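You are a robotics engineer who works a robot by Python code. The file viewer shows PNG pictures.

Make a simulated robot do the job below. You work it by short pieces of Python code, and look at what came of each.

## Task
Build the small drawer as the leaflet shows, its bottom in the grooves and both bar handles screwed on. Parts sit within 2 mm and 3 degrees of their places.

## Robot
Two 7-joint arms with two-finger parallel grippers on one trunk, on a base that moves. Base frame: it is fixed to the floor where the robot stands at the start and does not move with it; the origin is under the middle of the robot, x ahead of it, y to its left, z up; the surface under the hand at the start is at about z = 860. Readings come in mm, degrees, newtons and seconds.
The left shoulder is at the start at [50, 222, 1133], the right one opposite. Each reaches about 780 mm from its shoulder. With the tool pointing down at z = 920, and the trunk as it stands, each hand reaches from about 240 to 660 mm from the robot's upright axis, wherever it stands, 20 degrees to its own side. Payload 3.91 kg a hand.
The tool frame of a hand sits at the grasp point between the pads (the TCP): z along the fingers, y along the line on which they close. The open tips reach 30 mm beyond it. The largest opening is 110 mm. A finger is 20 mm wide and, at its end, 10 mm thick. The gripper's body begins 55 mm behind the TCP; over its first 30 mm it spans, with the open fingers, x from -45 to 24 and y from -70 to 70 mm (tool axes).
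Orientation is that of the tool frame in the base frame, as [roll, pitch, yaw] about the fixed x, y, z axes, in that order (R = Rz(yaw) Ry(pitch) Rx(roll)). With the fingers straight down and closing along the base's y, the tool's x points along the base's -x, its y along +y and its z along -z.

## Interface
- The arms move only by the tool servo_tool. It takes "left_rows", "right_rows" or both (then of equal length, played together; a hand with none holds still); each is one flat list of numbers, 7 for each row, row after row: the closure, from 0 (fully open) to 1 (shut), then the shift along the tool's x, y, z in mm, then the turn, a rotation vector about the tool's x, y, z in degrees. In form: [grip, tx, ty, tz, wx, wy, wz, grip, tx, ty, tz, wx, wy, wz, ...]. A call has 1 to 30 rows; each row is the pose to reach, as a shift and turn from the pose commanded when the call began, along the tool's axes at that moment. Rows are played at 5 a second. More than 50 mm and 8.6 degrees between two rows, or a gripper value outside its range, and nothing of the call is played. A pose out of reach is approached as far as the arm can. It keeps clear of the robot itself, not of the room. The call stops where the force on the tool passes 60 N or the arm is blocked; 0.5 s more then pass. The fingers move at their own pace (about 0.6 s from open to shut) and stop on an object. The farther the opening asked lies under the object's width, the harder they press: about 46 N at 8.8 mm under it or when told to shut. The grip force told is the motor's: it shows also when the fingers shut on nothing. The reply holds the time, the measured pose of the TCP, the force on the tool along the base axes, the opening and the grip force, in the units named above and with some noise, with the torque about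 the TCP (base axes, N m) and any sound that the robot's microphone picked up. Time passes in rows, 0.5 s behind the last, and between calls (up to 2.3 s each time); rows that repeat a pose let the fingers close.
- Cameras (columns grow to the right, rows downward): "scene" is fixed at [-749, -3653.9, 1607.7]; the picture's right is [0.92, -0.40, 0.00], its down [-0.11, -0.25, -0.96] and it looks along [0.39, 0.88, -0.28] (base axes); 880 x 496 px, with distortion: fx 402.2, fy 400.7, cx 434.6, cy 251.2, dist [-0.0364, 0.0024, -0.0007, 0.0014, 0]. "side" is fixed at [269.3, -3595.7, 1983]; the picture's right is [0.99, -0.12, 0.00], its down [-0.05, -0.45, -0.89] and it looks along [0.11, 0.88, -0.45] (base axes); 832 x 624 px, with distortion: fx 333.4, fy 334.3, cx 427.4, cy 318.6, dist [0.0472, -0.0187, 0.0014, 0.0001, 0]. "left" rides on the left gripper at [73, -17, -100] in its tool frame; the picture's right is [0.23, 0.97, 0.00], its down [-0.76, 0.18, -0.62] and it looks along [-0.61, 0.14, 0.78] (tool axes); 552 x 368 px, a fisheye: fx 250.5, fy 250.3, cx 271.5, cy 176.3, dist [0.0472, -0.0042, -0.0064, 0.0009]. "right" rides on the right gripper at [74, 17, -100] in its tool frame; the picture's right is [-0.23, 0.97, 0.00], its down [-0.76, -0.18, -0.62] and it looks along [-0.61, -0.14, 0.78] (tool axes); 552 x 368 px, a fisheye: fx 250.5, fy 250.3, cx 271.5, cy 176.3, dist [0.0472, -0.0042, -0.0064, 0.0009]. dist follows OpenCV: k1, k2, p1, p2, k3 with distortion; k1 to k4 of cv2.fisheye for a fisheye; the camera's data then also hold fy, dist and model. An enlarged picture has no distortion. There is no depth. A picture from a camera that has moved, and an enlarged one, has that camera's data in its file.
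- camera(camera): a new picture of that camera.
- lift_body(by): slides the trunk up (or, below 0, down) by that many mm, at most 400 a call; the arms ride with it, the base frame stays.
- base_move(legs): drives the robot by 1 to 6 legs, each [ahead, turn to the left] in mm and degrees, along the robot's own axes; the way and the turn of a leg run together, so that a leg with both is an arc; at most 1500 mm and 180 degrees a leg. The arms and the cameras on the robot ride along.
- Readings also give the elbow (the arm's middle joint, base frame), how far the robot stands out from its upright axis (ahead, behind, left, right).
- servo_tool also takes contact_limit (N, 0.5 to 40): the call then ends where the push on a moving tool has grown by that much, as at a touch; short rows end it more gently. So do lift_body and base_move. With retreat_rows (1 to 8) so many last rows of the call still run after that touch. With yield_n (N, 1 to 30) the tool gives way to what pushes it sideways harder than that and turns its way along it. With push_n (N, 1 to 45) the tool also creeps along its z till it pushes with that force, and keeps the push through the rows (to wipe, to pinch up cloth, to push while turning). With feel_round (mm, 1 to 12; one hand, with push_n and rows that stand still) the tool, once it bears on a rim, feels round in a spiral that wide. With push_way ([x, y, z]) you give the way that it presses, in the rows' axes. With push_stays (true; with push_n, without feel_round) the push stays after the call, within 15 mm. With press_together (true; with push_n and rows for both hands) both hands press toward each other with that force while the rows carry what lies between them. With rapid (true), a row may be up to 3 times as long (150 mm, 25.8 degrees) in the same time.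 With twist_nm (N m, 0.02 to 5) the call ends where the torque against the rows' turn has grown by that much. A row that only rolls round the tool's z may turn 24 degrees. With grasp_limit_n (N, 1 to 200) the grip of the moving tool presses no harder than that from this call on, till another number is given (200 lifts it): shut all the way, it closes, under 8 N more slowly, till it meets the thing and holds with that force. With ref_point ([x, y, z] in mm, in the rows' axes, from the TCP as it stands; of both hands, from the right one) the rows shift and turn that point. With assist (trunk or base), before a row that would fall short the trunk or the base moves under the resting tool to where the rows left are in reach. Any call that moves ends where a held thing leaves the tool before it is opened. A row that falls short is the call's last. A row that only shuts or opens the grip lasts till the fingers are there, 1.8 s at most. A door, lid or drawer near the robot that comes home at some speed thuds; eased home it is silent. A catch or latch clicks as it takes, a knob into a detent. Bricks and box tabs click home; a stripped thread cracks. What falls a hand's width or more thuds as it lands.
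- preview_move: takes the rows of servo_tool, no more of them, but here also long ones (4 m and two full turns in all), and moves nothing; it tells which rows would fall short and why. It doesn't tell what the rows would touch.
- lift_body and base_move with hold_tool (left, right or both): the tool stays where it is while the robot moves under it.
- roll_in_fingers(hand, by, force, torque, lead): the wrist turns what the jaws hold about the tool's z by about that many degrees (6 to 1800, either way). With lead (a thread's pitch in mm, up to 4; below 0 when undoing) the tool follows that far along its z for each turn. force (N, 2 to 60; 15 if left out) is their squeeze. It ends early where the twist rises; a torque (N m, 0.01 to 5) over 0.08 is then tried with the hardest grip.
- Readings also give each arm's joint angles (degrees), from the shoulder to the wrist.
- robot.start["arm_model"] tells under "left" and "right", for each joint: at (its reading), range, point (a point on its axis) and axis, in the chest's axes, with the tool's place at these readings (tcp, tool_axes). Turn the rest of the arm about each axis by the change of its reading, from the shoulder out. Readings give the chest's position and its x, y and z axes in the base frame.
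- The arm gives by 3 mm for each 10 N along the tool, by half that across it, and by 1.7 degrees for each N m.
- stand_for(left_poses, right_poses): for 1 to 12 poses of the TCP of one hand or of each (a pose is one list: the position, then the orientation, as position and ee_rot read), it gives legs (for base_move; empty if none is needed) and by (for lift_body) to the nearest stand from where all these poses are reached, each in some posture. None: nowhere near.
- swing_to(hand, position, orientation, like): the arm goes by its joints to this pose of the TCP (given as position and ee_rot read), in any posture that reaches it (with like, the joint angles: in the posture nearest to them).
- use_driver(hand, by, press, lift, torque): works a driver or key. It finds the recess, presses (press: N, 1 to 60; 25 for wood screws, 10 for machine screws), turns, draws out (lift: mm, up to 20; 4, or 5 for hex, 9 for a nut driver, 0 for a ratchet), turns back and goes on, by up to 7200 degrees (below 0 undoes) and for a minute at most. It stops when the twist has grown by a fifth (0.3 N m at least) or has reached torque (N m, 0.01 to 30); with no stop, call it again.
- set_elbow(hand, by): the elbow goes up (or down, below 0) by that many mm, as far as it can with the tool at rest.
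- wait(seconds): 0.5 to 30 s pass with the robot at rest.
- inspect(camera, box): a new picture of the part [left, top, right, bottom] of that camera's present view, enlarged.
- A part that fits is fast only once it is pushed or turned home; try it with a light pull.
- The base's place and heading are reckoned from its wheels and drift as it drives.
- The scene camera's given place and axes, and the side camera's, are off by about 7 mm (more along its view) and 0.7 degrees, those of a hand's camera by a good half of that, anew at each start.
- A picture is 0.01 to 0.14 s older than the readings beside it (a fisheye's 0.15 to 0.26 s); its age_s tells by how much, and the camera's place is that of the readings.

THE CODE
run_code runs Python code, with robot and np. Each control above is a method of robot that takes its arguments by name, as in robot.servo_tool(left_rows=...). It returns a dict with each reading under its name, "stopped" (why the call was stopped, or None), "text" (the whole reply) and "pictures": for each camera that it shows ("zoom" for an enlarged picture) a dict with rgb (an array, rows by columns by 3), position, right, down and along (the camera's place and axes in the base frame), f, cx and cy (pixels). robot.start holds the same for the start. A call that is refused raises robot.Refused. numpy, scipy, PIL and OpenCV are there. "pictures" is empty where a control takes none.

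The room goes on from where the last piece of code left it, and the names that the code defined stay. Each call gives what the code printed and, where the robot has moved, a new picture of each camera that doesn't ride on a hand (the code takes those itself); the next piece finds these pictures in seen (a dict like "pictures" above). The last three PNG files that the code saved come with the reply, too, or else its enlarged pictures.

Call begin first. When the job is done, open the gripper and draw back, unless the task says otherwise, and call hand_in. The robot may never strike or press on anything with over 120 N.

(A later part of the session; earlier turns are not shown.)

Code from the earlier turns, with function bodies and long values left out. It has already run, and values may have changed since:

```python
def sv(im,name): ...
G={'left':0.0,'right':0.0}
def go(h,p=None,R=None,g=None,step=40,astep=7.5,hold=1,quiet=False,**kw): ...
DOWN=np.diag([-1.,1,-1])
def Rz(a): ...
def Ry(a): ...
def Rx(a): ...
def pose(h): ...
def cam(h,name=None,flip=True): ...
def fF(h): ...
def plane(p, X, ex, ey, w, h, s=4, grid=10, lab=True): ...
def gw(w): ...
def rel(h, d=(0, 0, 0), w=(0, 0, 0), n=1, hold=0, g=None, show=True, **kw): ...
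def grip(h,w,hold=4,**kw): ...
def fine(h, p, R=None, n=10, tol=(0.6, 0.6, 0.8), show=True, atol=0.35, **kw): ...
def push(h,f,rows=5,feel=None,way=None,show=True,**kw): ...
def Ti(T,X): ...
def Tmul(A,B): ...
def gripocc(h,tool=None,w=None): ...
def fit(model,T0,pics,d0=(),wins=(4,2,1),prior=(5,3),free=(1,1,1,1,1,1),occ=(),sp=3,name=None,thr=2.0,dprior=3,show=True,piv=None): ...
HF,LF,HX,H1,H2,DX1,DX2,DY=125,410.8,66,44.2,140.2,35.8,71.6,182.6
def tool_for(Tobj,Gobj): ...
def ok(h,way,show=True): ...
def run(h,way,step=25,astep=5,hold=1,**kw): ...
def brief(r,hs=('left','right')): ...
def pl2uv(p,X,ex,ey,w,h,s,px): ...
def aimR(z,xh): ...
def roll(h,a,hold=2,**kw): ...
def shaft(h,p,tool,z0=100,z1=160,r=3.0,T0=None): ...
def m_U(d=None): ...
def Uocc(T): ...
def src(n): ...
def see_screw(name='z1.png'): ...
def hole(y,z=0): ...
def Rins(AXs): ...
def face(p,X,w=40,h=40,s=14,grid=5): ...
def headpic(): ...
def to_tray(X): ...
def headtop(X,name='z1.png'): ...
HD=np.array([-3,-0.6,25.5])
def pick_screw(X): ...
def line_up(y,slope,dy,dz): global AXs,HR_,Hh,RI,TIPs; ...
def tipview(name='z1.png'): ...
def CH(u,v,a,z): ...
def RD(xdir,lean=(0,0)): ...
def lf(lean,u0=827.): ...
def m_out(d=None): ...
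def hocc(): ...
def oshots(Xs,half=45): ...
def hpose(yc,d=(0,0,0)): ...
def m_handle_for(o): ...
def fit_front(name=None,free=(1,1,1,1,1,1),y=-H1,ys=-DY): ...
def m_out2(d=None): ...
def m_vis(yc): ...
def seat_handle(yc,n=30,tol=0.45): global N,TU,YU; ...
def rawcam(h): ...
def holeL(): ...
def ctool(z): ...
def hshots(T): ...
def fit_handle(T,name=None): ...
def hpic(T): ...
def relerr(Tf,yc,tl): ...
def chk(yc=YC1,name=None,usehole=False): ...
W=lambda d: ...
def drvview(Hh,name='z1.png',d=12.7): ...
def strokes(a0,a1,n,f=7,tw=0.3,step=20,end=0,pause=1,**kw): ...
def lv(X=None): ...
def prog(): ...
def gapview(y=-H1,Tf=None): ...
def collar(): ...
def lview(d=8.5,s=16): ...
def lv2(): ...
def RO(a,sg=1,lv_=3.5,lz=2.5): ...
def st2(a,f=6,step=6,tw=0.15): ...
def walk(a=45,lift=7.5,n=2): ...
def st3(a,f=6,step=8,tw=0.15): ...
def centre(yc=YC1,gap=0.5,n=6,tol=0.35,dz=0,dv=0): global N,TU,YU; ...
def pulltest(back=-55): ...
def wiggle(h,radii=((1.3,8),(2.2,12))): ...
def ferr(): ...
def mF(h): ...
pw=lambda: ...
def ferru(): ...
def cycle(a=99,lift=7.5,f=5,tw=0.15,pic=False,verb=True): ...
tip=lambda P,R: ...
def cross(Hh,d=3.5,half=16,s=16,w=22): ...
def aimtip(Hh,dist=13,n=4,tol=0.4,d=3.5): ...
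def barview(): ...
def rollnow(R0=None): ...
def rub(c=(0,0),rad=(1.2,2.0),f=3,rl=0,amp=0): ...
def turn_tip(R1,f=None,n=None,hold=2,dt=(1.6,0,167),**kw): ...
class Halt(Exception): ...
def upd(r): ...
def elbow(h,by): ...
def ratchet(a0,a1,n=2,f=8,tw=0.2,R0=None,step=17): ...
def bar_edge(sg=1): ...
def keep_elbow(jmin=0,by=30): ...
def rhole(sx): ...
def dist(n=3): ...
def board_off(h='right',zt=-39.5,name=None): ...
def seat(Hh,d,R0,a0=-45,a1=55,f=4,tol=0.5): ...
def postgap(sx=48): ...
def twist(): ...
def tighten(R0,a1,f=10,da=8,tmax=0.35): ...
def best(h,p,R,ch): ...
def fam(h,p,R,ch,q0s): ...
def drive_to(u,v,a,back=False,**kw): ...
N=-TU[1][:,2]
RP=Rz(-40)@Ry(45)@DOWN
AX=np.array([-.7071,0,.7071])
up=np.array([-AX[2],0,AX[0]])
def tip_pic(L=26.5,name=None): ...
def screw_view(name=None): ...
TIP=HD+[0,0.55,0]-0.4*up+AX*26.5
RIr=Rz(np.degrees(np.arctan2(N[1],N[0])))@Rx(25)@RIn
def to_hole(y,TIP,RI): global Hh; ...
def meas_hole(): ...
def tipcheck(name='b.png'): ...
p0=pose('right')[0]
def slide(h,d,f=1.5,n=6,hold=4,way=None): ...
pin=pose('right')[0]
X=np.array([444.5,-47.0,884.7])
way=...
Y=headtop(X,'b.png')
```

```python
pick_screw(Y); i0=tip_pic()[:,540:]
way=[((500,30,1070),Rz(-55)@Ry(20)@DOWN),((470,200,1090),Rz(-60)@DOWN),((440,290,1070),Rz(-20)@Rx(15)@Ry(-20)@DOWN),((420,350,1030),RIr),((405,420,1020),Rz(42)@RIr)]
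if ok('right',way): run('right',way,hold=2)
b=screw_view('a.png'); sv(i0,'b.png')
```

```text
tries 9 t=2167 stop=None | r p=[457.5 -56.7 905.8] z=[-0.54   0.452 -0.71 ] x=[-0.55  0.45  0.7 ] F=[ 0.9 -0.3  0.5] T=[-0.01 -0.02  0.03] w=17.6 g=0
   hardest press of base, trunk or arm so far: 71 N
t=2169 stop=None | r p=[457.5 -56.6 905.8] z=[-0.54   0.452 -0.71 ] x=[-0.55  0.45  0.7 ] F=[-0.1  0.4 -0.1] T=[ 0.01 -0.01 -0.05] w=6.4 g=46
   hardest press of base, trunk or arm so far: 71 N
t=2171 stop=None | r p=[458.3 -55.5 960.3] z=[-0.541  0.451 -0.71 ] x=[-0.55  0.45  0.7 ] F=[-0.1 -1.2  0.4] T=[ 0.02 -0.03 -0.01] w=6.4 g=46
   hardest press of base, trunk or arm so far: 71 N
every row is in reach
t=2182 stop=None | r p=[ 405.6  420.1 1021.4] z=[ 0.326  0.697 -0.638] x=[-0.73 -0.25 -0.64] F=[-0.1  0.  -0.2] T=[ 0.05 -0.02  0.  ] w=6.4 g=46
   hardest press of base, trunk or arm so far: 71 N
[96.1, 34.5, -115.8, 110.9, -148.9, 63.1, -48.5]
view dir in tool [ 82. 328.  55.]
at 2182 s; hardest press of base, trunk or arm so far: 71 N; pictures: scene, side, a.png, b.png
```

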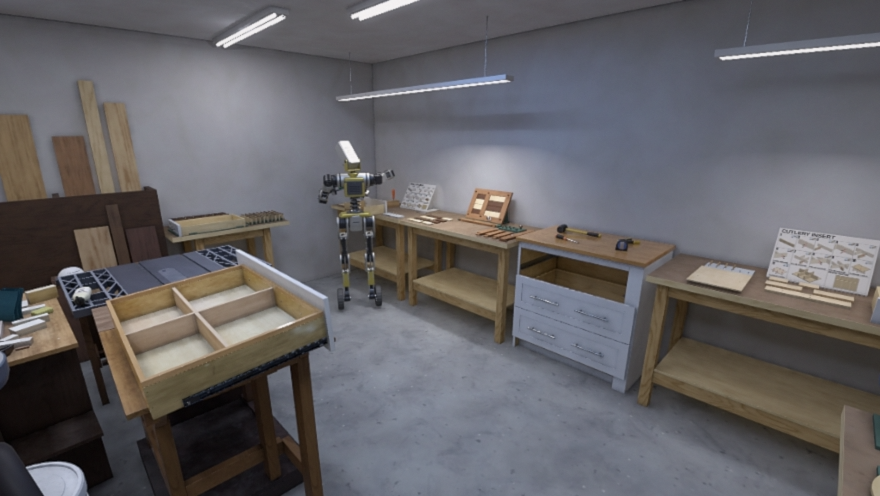

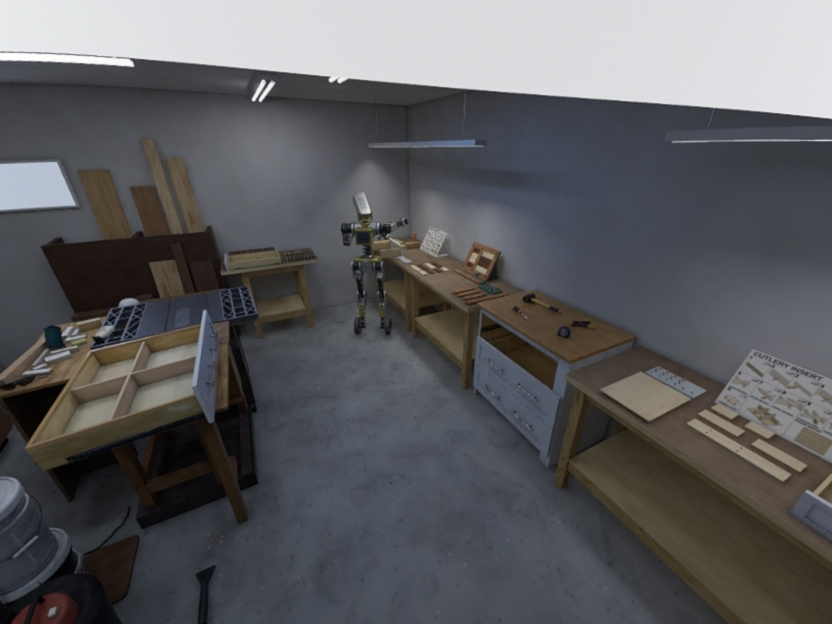

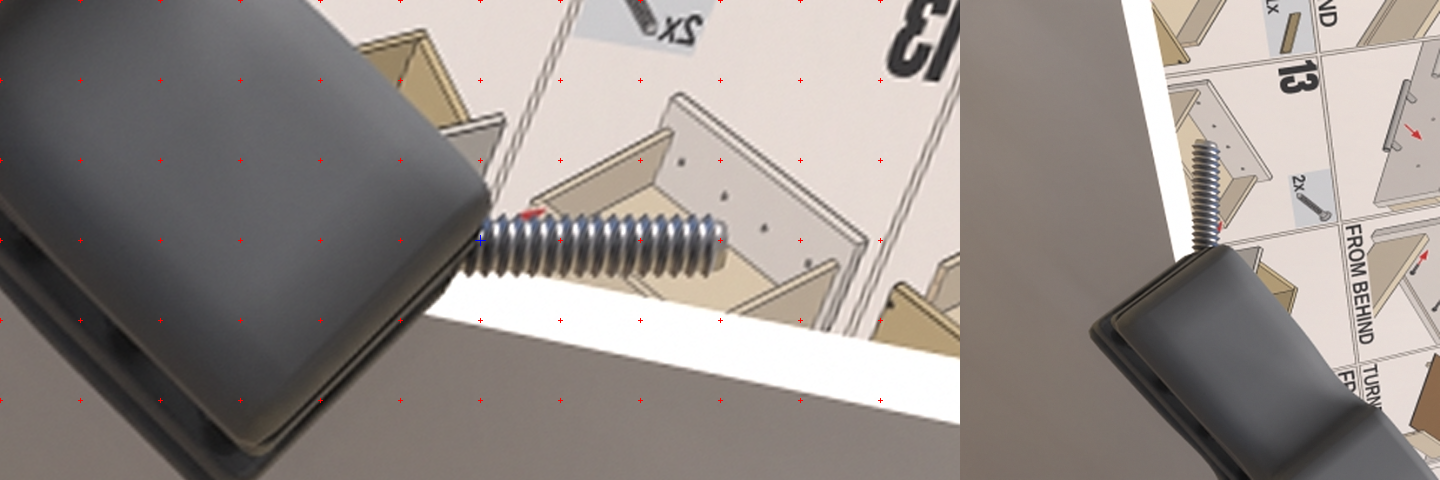

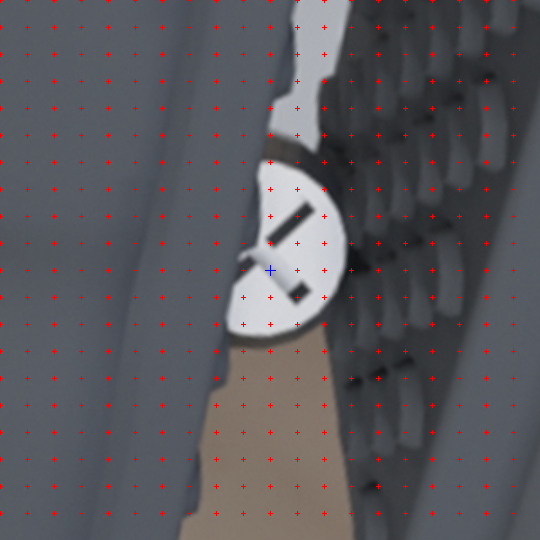

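```python
TIP=HD+[0,0.9,0]+2.0*up+AX*24.6
Hh=hole(H1); U_=RIr@up
way=[((410,380,1015),RIr),(Hh-RIr@TIP-N*35+U_*65,RIr),(Hh-RIr@TIP-N*12+U_*38,RIr)]
if ok('right',way): run('right',way,hold=3)
e=meas_hole()
if e is not None:
    rel('right',e-N*2.5,n=4,hold=3,contact_limit=2.5); tipcheck()
```

```text
every row is in reach
t=2186 stop=None | r p=[434.2 366.5 970.6] z=[ 0.709  0.296 -0.64 ] x=[-0.71  0.3  -0.64] F=[-0.   0.2  0.2] T=[-0.04 -0.01  0.02] w=6.4 g=46
   hardest press of base, trunk or arm so far: 71 N
[86.7, 24.3, -114.2, 102.4, -140.9, 95.1, -19.0]
hole [488.86 388.03 925.18] 4.663104555972362 e [ 10.27  14.66 -31.13]
t=2189 stop=None | r p=[443.1 382.  941.3] z=[ 0.711  0.293 -0.64 ] x=[-0.7   0.3  -0.64] F=[-0.1  0.3 -0.1] T=[ 0.01 -0.   -0.03] w=6.4 g=46
   hardest press of base, trunk or arm so far: 71 N
cam rel [-322.75  269.95  149.34]
at 2189 s; hardest press of base, trunk or arm so far: 71 N; pictures: scene, side, a.png, b.png
```

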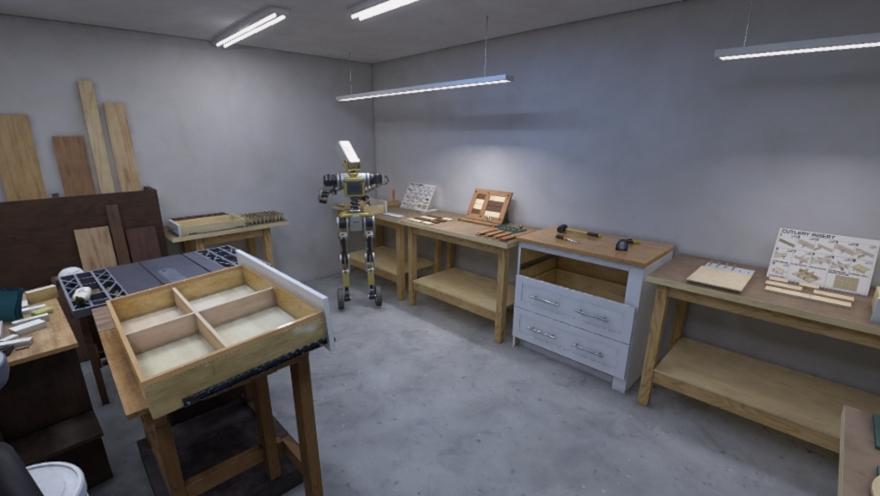

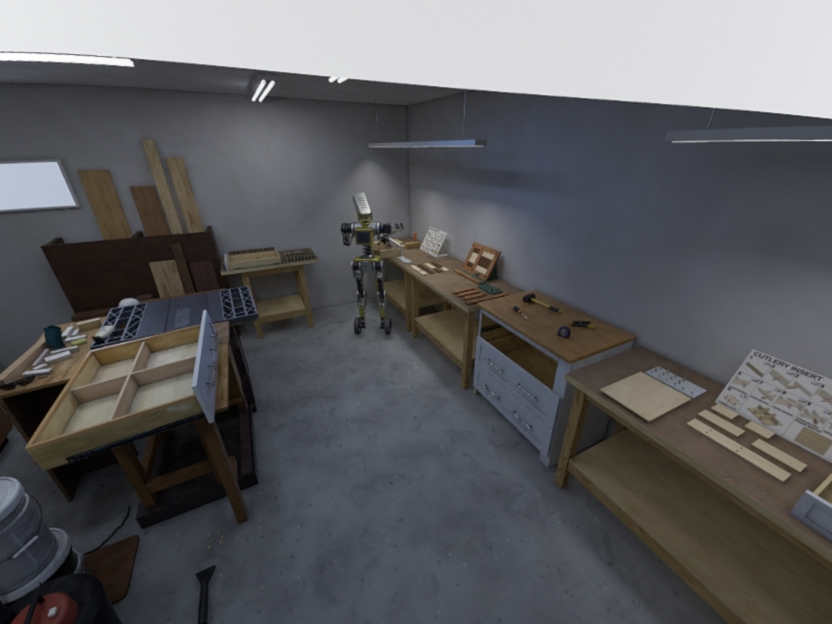

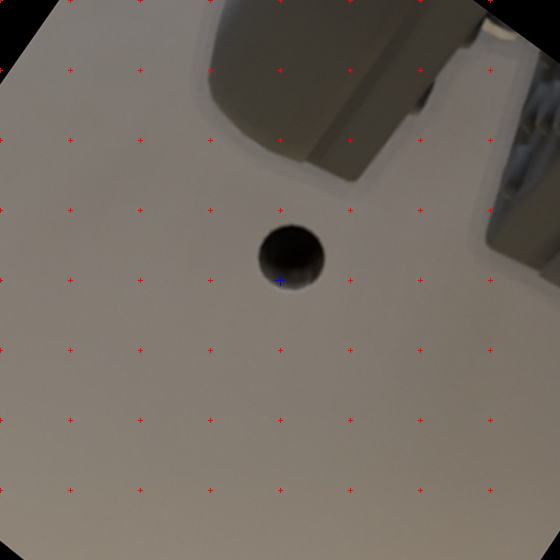

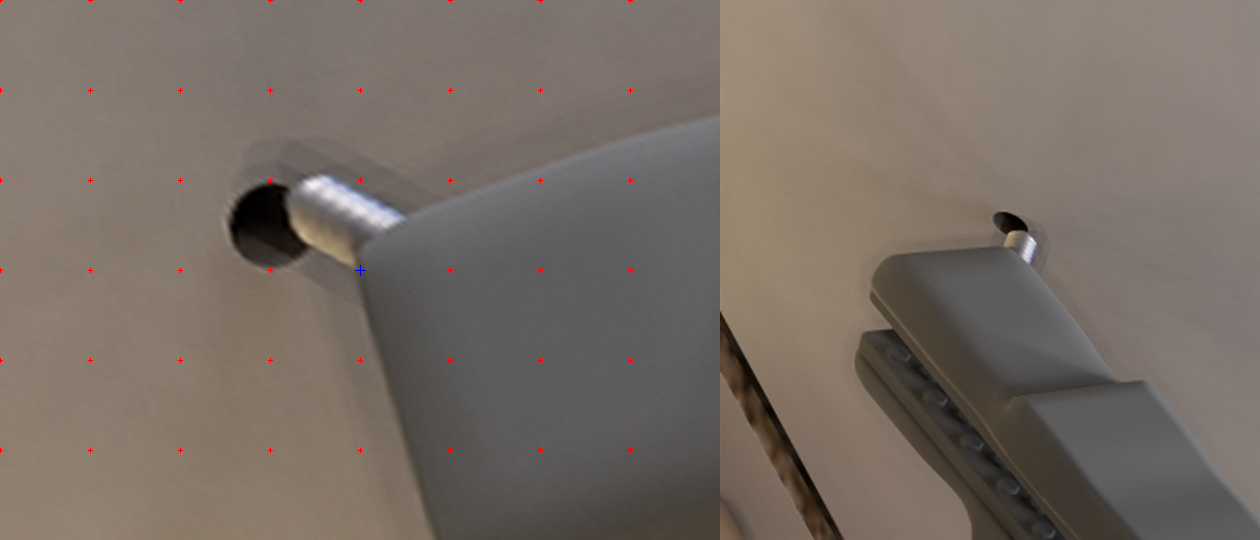

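```python
rel('right',W((-2.5,0,0)),hold=1,show=False); rel('right',W((2.5,0,-1.9)),n=2,hold=3); tipcheck('a.png'); p0=pose('right')[0]
r=push('right',2.0,rows=8,way=N); print(pose('right')[0]-p0); tipcheck()
```

```text
t=2190 stop=None | r p=[441.4 383.5 937.5] z=[ 0.709  0.296 -0.64 ] x=[-0.71  0.3  -0.64] F=[-0.2 -1.1 -0.2] T=[-0.02 -0.    0.02] w=6.4 g=46
   hardest press of base, trunk or arm so far: 71 N
cam rel [-322.75  269.95  149.34]
t=2192 stop=None | r p=[447.4 382.1 938.2] z=[ 0.707  0.296 -0.642] x=[-0.71  0.3  -0.64] F=[-2.8  0.3 -0.3] T=[-0.    0.05 -0.02] w=6.4 g=46
   hardest press of base, trunk or arm so far: 71 N
[ 6.01 -1.33  0.7 ]
cam rel [-323.07  269.96  149.44]
at 2192 s; hardest press of base, trunk or arm so far: 71 N; pictures: scene, side, a.png, b.png
```

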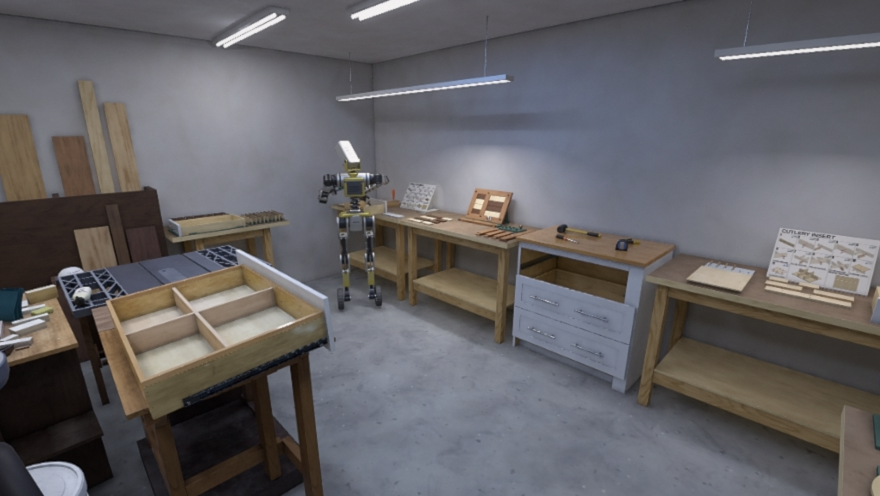

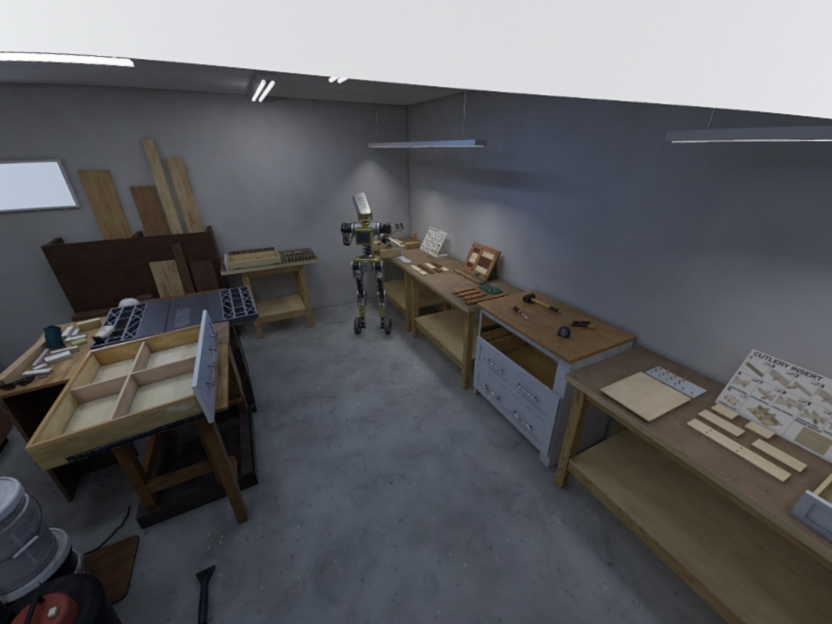

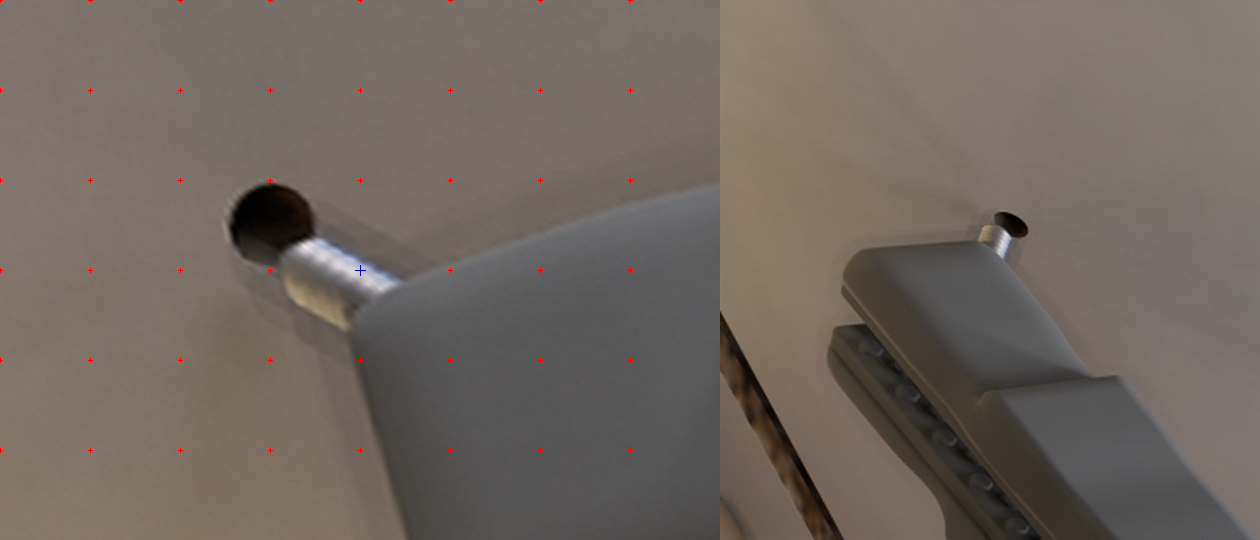

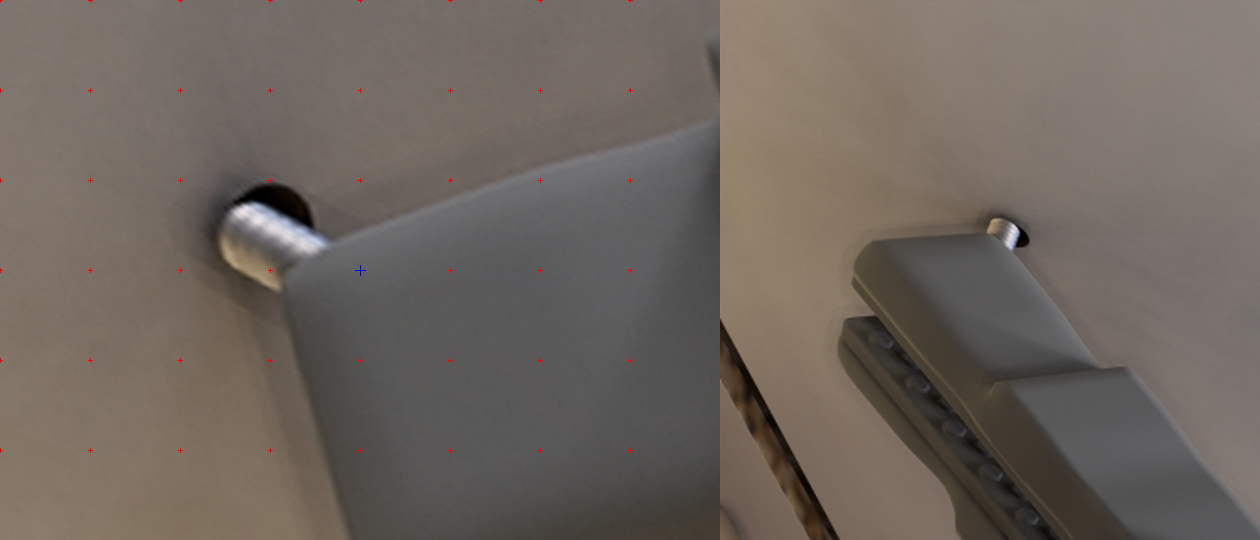

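```python
pc=pose('right')[0]
r=slide('right',W((0,-1.3,0.6)),f=1.8); d=(pose('right')[0]-pc)@N; print(d); tipcheck('a.png')
if d>1.5:
    for i in range(4):
        r=push('right',2.3,rows=5,way=N); d=(pose('right')[0]-pc)@N; print(d)
        if d>11 or -fF('right')@N>1.8: break
    tipcheck()
```

```text
t=2194 stop=None | r p=[448.6 380.7 937.8] z=[ 0.709  0.293 -0.641] x=[-0.71  0.3  -0.64] F=[-0.7 -0.8  0.7] T=[ 0.02 -0.02  0.03] w=6.4 g=46
   hardest press of base, trunk or arm so far: 71 N
1.198713042706479
cam rel [-322.75  269.95  149.34]
at 2195 s; hardest press of base, trunk or arm so far: 71 N; pictures: scene, side, a.png
```

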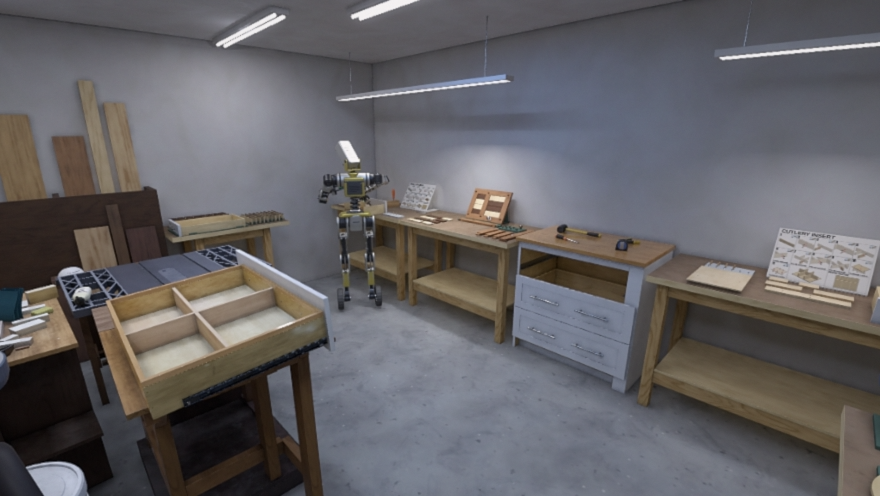

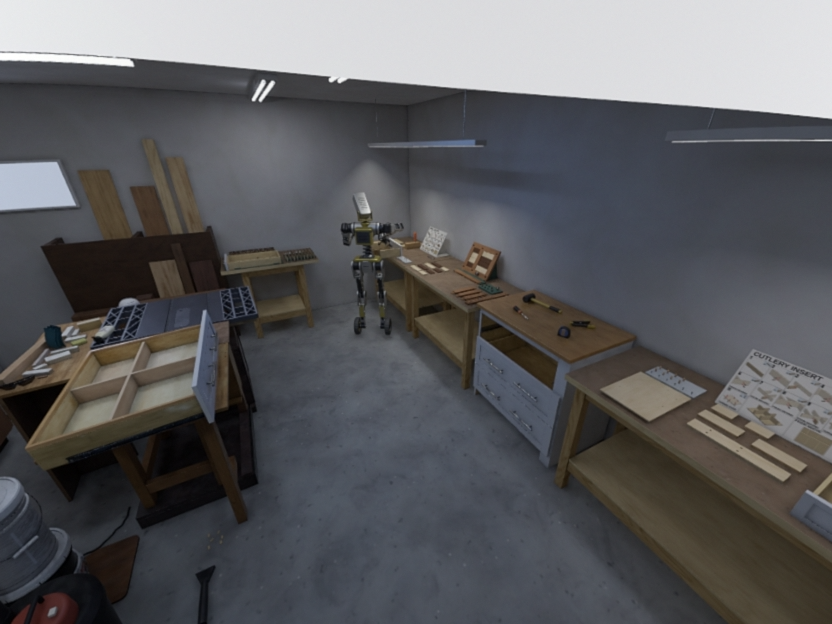

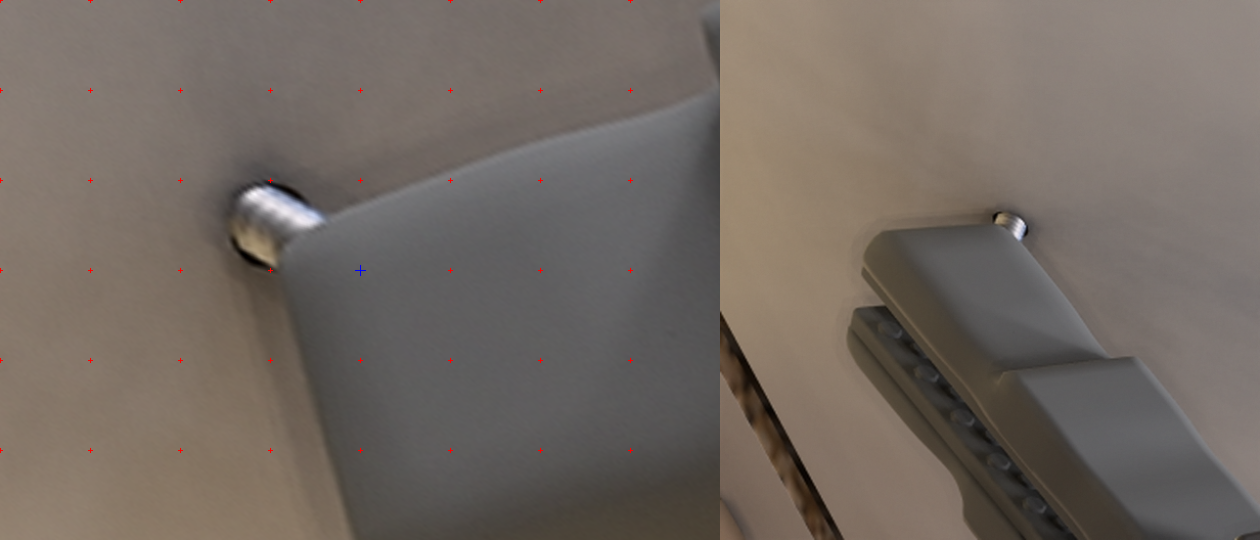

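```python
for i in range(5):
    r=push('right',2.3,rows=4,way=N); d=(pose('right')[0]-pc)@N; print(d)
    if d>12.5 or (-fF('right')@N>1.9 and d>8): break
if d>10:
    if d<14: r=rel('right',N*(15-d),n=2,hold=2,contact_limit=2.5)
    grip('right',18,hold=3,show=False); rel('right',-pose('right')[1][:,2]*50,n=4,hold=1,show=False)
tipcheck('a.png')
```

```text
t=2196 stop=None | r p=[452.  381.5 937.6] z=[ 0.709  0.296 -0.64 ] x=[-0.71  0.3  -0.64] F=[ 0.4  0.1 -0.2] T=[-0.01  0.    0.  ] w=6.6 g=46
   hardest press of base, trunk or arm so far: 71 N
4.665971509585191
t=2196 stop=None | r p=[456.5 381.9 939.2] z=[ 0.709  0.296 -0.64 ] x=[-0.71  0.3  -0.64] F=[ 0.2 -0.2  0.1] T=[ 0.02 -0.02  0.02] w=6.6 g=46
   hardest press of base, trunk or arm so far: 71 N
9.073663321643908
t=2198 stop=None | r p=[459.4 381.  937.6] z=[ 0.709  0.296 -0.64 ] x=[-0.71  0.3  -0.64] F=[-0.2 -0.2  0. ] T=[-0.02 -0.02 -0.01] w=6.6 g=46
   hardest press of base, trunk or arm so far: 71 N
12.023004503877567
t=2199 stop=None | r p=[462.6 382.9 939.1] z=[ 0.707  0.296 -0.642] x=[-0.71  0.3  -0.64] F=[-2.8 -0.5  0. ] T=[-0.01  0.03 -0.02] w=6.6 g=46
   hardest press of base, trunk or arm so far: 71 N
15.171937750887576
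cam rel [-322.75  269.95  149.34]
at 2202 s; hardest press of base, trunk or arm so far: 71 N; pictures: scene, side, a.png
```

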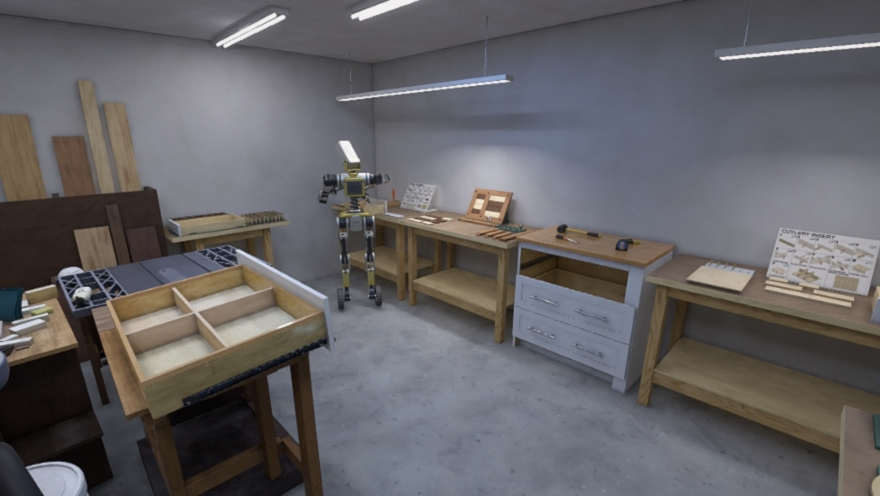

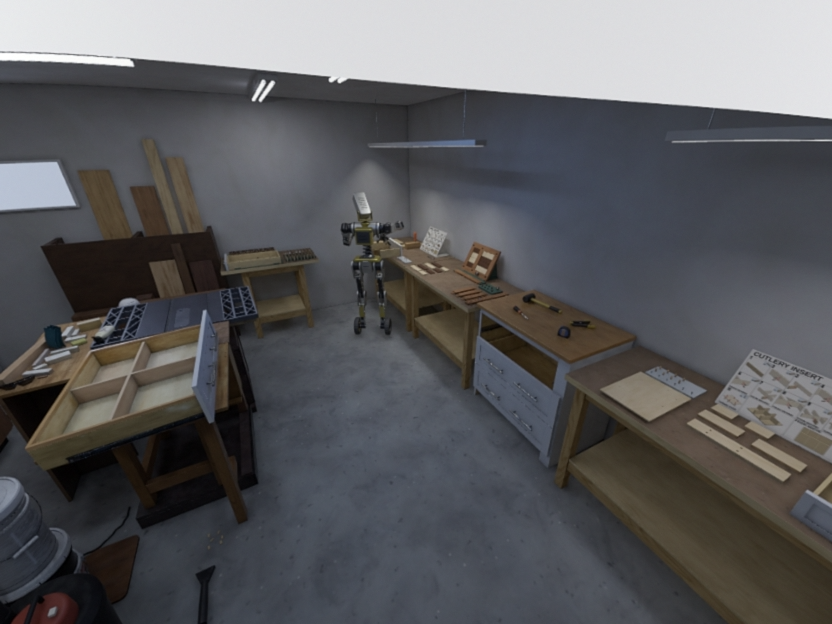

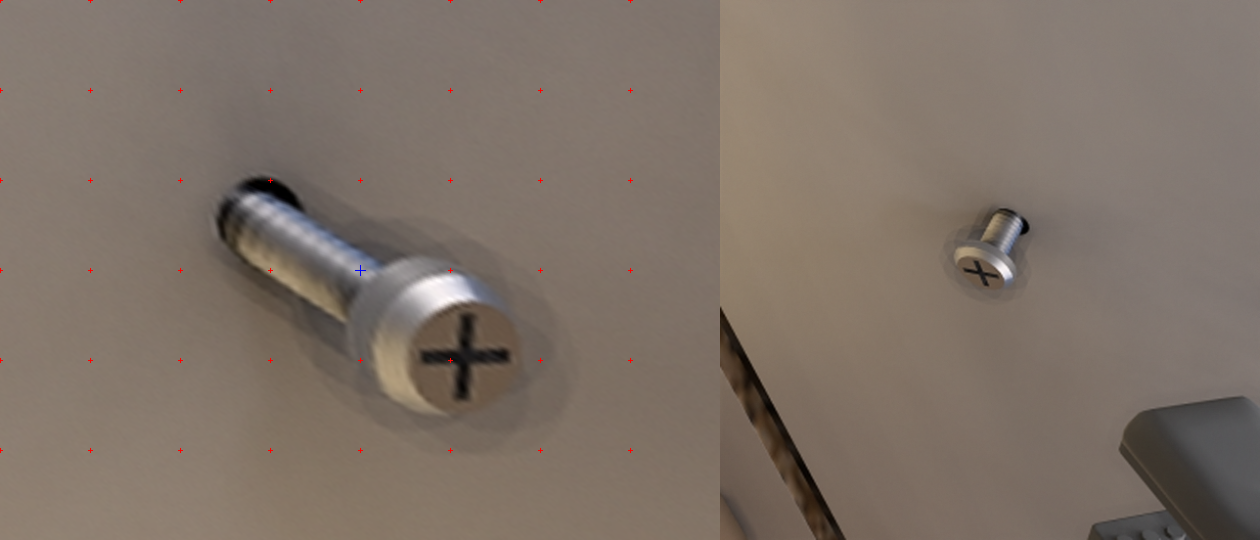

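```python
way=[((420,330,1040),RIr),((450,280,1080),Rz(-20)@Rx(15)@Ry(-20)@DOWN),((520,200,1090),Rz(-80)@DOWN)]
if ok('right',way): run('right',way,hold=0)
way=[((640,40,1070),Rz(-160)@DOWN)]
if ok('right',way): run('right',way,hold=0)
way=[((720,-60,1040),Rz(-215)@DOWN),((765,-100,990),Rz(-270)@DOWN)]
if ok('right',way): run('right',way,hold=3)
b=cam('right','a.png')
sv(plane(b,(775,-100,865),(0,-1,0),(-1,0,0),200,120,5,10),'b.png')
```

```text
every row is in reach
t=2208 stop=None | r p=[ 521.2  199.  1089.4] z=[-0.005 -0.001 -1.   ] x=[-0.17  0.99 -0.  ] F=[ 0.2 -0.2 -0.5] T=[ 0.02  0.02 -0.06] w=17.5 g=0
   hardest press of base, trunk or arm so far: 71 N
[98.5, 70.6, -90.9, 111.8, -84.4, 95.6, 4.1]
every row is in reach
t=2211 stop=None | r p=[ 639.9   39.5 1070.1] z=[ 0.001  0.002 -1.   ] x=[0.94 0.35 0.  ] F=[0.4 0.1 0.8] T=[ 0.01  0.01 -0.04] w=17.5 g=0
   hardest press of base, trunk or arm so far: 71 N
[94.4, 99.4, -87.9, 106.9, -88.8, 96.2, 49.3]
every row is in reach
t=2218 stop=None | r p=[ 764.8 -100.4  991.5] z=[ 0.003  0.    -1.   ] x=[ 0. -1.  0.] F=[-0.8  0.3  0.6] T=[-0.02  0.02  0.01] w=17.5 g=0
   hardest press of base, trunk or arm so far: 71 N
[86.4, 102.3, -96.2, 72.7, -86.5, 80.9, 122.3]
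at 2218 s; hardest press of base, trunk or arm so far: 71 N; pictures: scene, side, a.png, b.png
```

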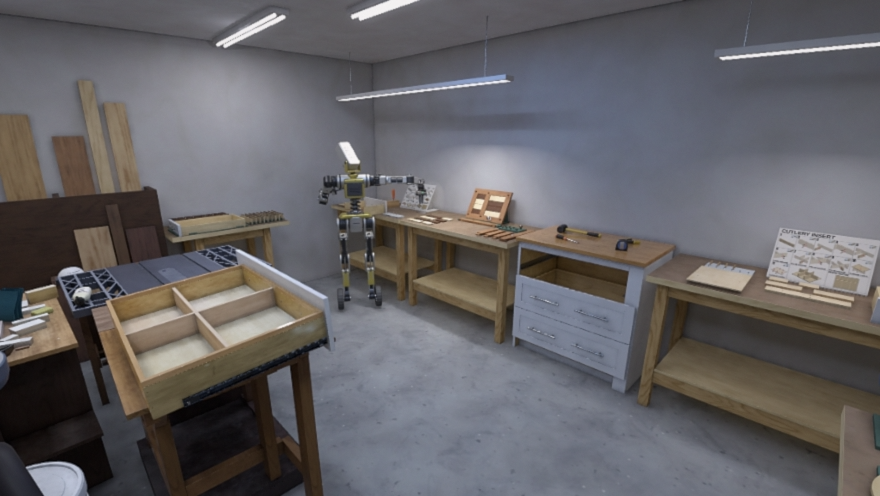

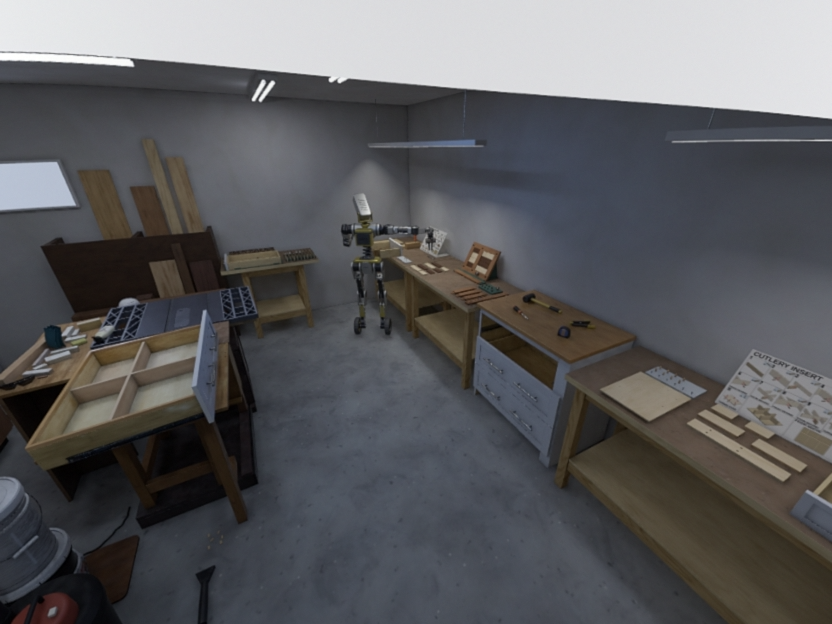

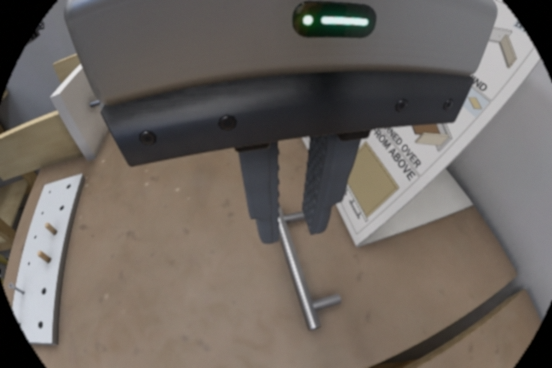

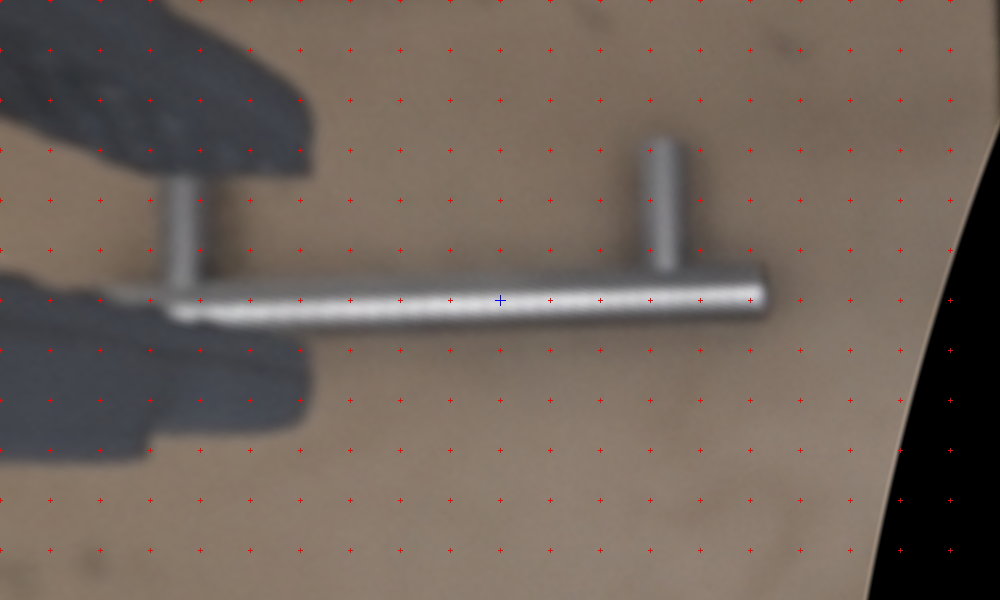

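```python
Rh=Rz(1.7)@Ry(1.9)@np.stack([(0,0,1.),(0,-1.,0),(1.,0,0)],1)
Th=(np.array([775.4,-84.7,864.7])+30*Rh[:,2],Rh)
G0=(np.array([0,-30.,27.]),np.array([[0,1,0],[0,0,-1],[-1,0,0.]]))
pt,Rt=tool_for(Th,G0); print(pt,Rt)
r=go('right',pt+[0,0,40],Rt,g=gw(30),hold=3,step=20)
P_=hshots(Th); o=Ti(Th,P_[0]['position'])
for z in P_: z['occ']=gripocc('right',ctool(z))
Th2=fit(m_handle_for(o),Th,P_,wins=(2,1,0.5),prior=(3,1.5),free=(1,1,0,0,0,1),sp=1.0,name='a.png',thr=0.7); print(Th2)
```

```text
[776.29 -84.67 891.69] [[ 0.03 -1.   -0.03]
 [-1.   -0.03 -0.  ]
 [ 0.    0.03 -1.  ]]
t=2219 stop=None | r p=[775.6 -85.5 932.9] z=[-0.028  0.004 -1.   ] x=[ 0.03 -1.   -0.01] F=[-0.8  0.4  0.6] T=[ 0.01 -0.03 -0.01] w=29.4 g=0
   hardest press of base, trunk or arm so far: 71 N
fit n=319 med=0.08 in0.4=95% dx [-1.66 -0.31  0.  ] dw [0.   0.   0.51] dims []
(array([803.71, -84.12, 863.71]), array([[ 0.03,  0.04,  1.  ],
       [ 0.  , -1.  ,  0.04],
       [ 1.  ,  0.  , -0.03]]))
at 2219 s; hardest press of base, trunk or arm so far: 71 N; pictures: scene, side, a.png
```

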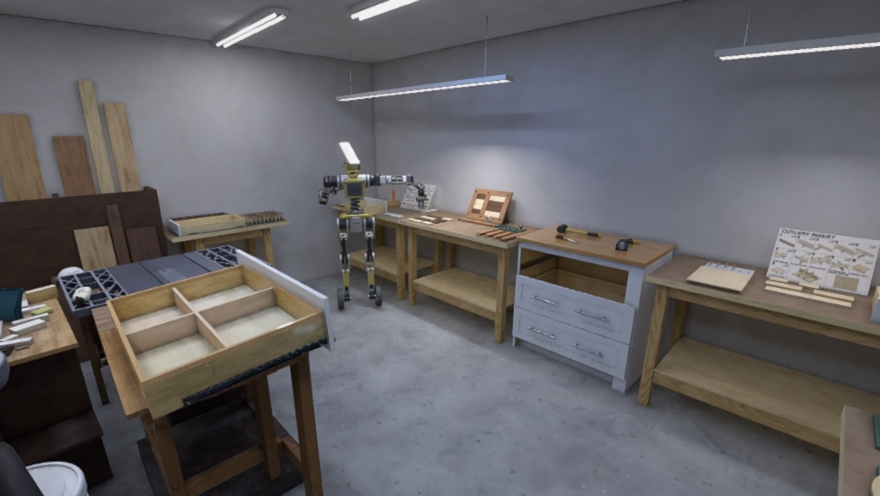

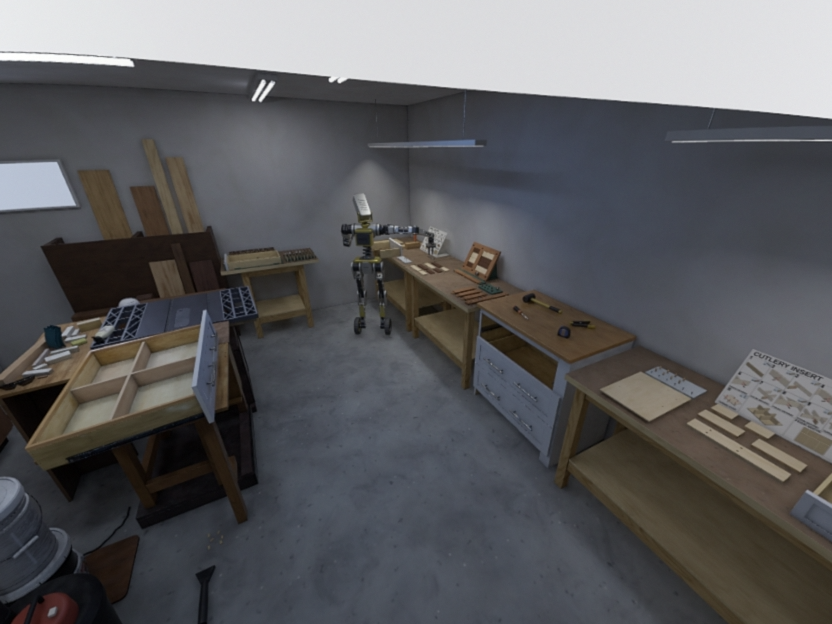

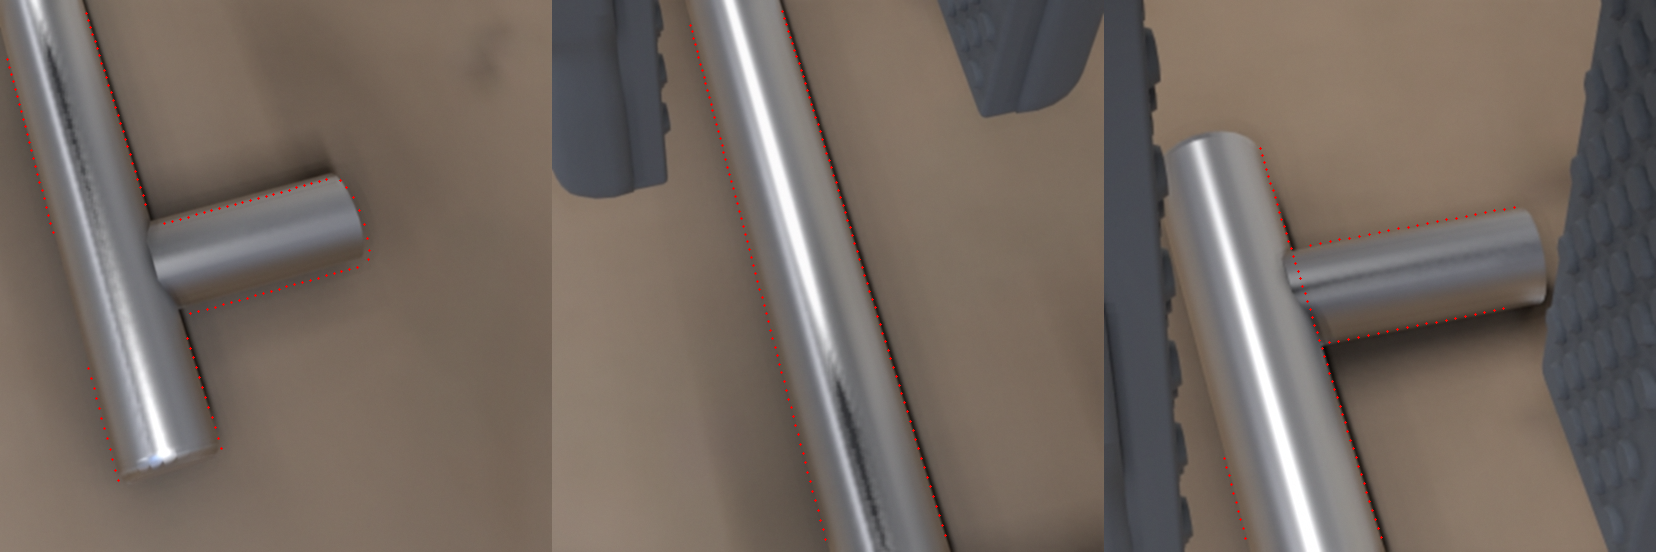

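```python
pt,Rt=tool_for(Th2,G0)
r=fine('right',pt+[0,0,6],Rt,tol=(0.7,1.5,1.5),n=5)
r=grip('right',20,hold=2,show=False)
r=rel('right',(0,0,-10),n=6,hold=1,contact_limit=3)
r=push('right',1.5,rows=4); z0=pose('right')[0][2]
r=rel('right',(0,0,3.5),hold=1,show=False); r=rel('right',(0,0,-2.0),hold=3)
r=grip('right',0,hold=5,grasp_limit_n=8); r=grip('right',0,hold=4,grasp_limit_n=200)
r=rel('right',(0,0,50),n=4,hold=2)
b=cam('right'); T=Tmul(ctool(b),G0); GHD=fit_handle(T,'a.png'); print(GHD); sv(hpic(Tmul(ctool(cam('right')),GHD)),'b.png')
```

```text
tries 0 t=2220 stop=None | r p=[775.1 -83.8 897.9] z=[-0.031 -0.005 -1.   ] x=[ 0.04 -1.    0.  ] F=[-0.9 -1.2  1.1] T=[-0.01  0.    0.  ] w=29.4 g=0
   hardest press of base, trunk or arm so far: 71 N
t=2223 stop= 6 (right hand): the force on the tool changed by as much as was asked | r p=[775.2 -83.9 890.6] z=[-0.031 -0.005 -1.   ] x=[ 0.04 -1.    0.  ] F=[ 0.2  0.2 -0.3] T=[-0.05 -0.    0.  ] w=19.6 g=0
   hardest press of base, trunk or arm so far: 71 N
t=2224 stop=None | r p=[775.3 -83.8 890.6] z=[-0.035 -0.007 -0.999] x=[ 0.04 -1.    0.01] F=[-2.8 -1.9  3.3] T=[-0.03  0.    0.01] w=19.2 g=0
   hardest press of base, trunk or arm so far: 71 N
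t=2226 stop=None | r p=[775.2 -84.6 892.2] z=[-0.033 -0.003 -0.999] x=[ 0.04 -1.    0.  ] F=[-0.2 -0.2 -0.2] T=[ 0.    0.03 -0.02] w=19.6 g=0
   hardest press of base, trunk or arm so far: 71 N
t=2228 stop=None | r p=[775.3 -84.6 892.2] z=[-0.035 -0.005 -0.999] x=[ 0.04 -1.    0.  ] F=[ 0.2  0.  -0.2] T=[ 0.05 -0.01 -0.01] w=11.8 g=5
   hardest press of base, trunk or arm so far: 71 N
t=2229 stop=None | r p=[775.3 -84.6 892.2] z=[-0.035 -0.005 -0.999] x=[ 0.04 -1.    0.  ] F=[ 0.8 -0.3 -0.7] T=[ 0.02 -0.03  0.  ] w=11.0 g=44
   hardest press of base, trunk or arm so far: 71 N
t=2230 stop=None | r p=[774.1 -85.  941. ] z=[-0.035 -0.005 -0.999] x=[ 0.04 -1.    0.  ] F=[-1.1 -0.3 -1. ] T=[-0.   -0.01  0.01] w=11.0 g=44
   hardest press of base, trunk or arm so far: 71 N
fit n=130 med=0.02 in0.4=100% dx [0.39 0.48 0.25] dw [ 0.51 -6.68 -0.29] dims []
(array([ -0.46, -30.4 ,  26.73]), array([[ 0.  ,  1.  ,  0.01],
       [ 0.12,  0.  , -0.99],
       [-0.99,  0.01, -0.12]]))
at 2230 s; hardest press of base, trunk or arm so far: 71 N; pictures: scene, side, a.png, b.png
```

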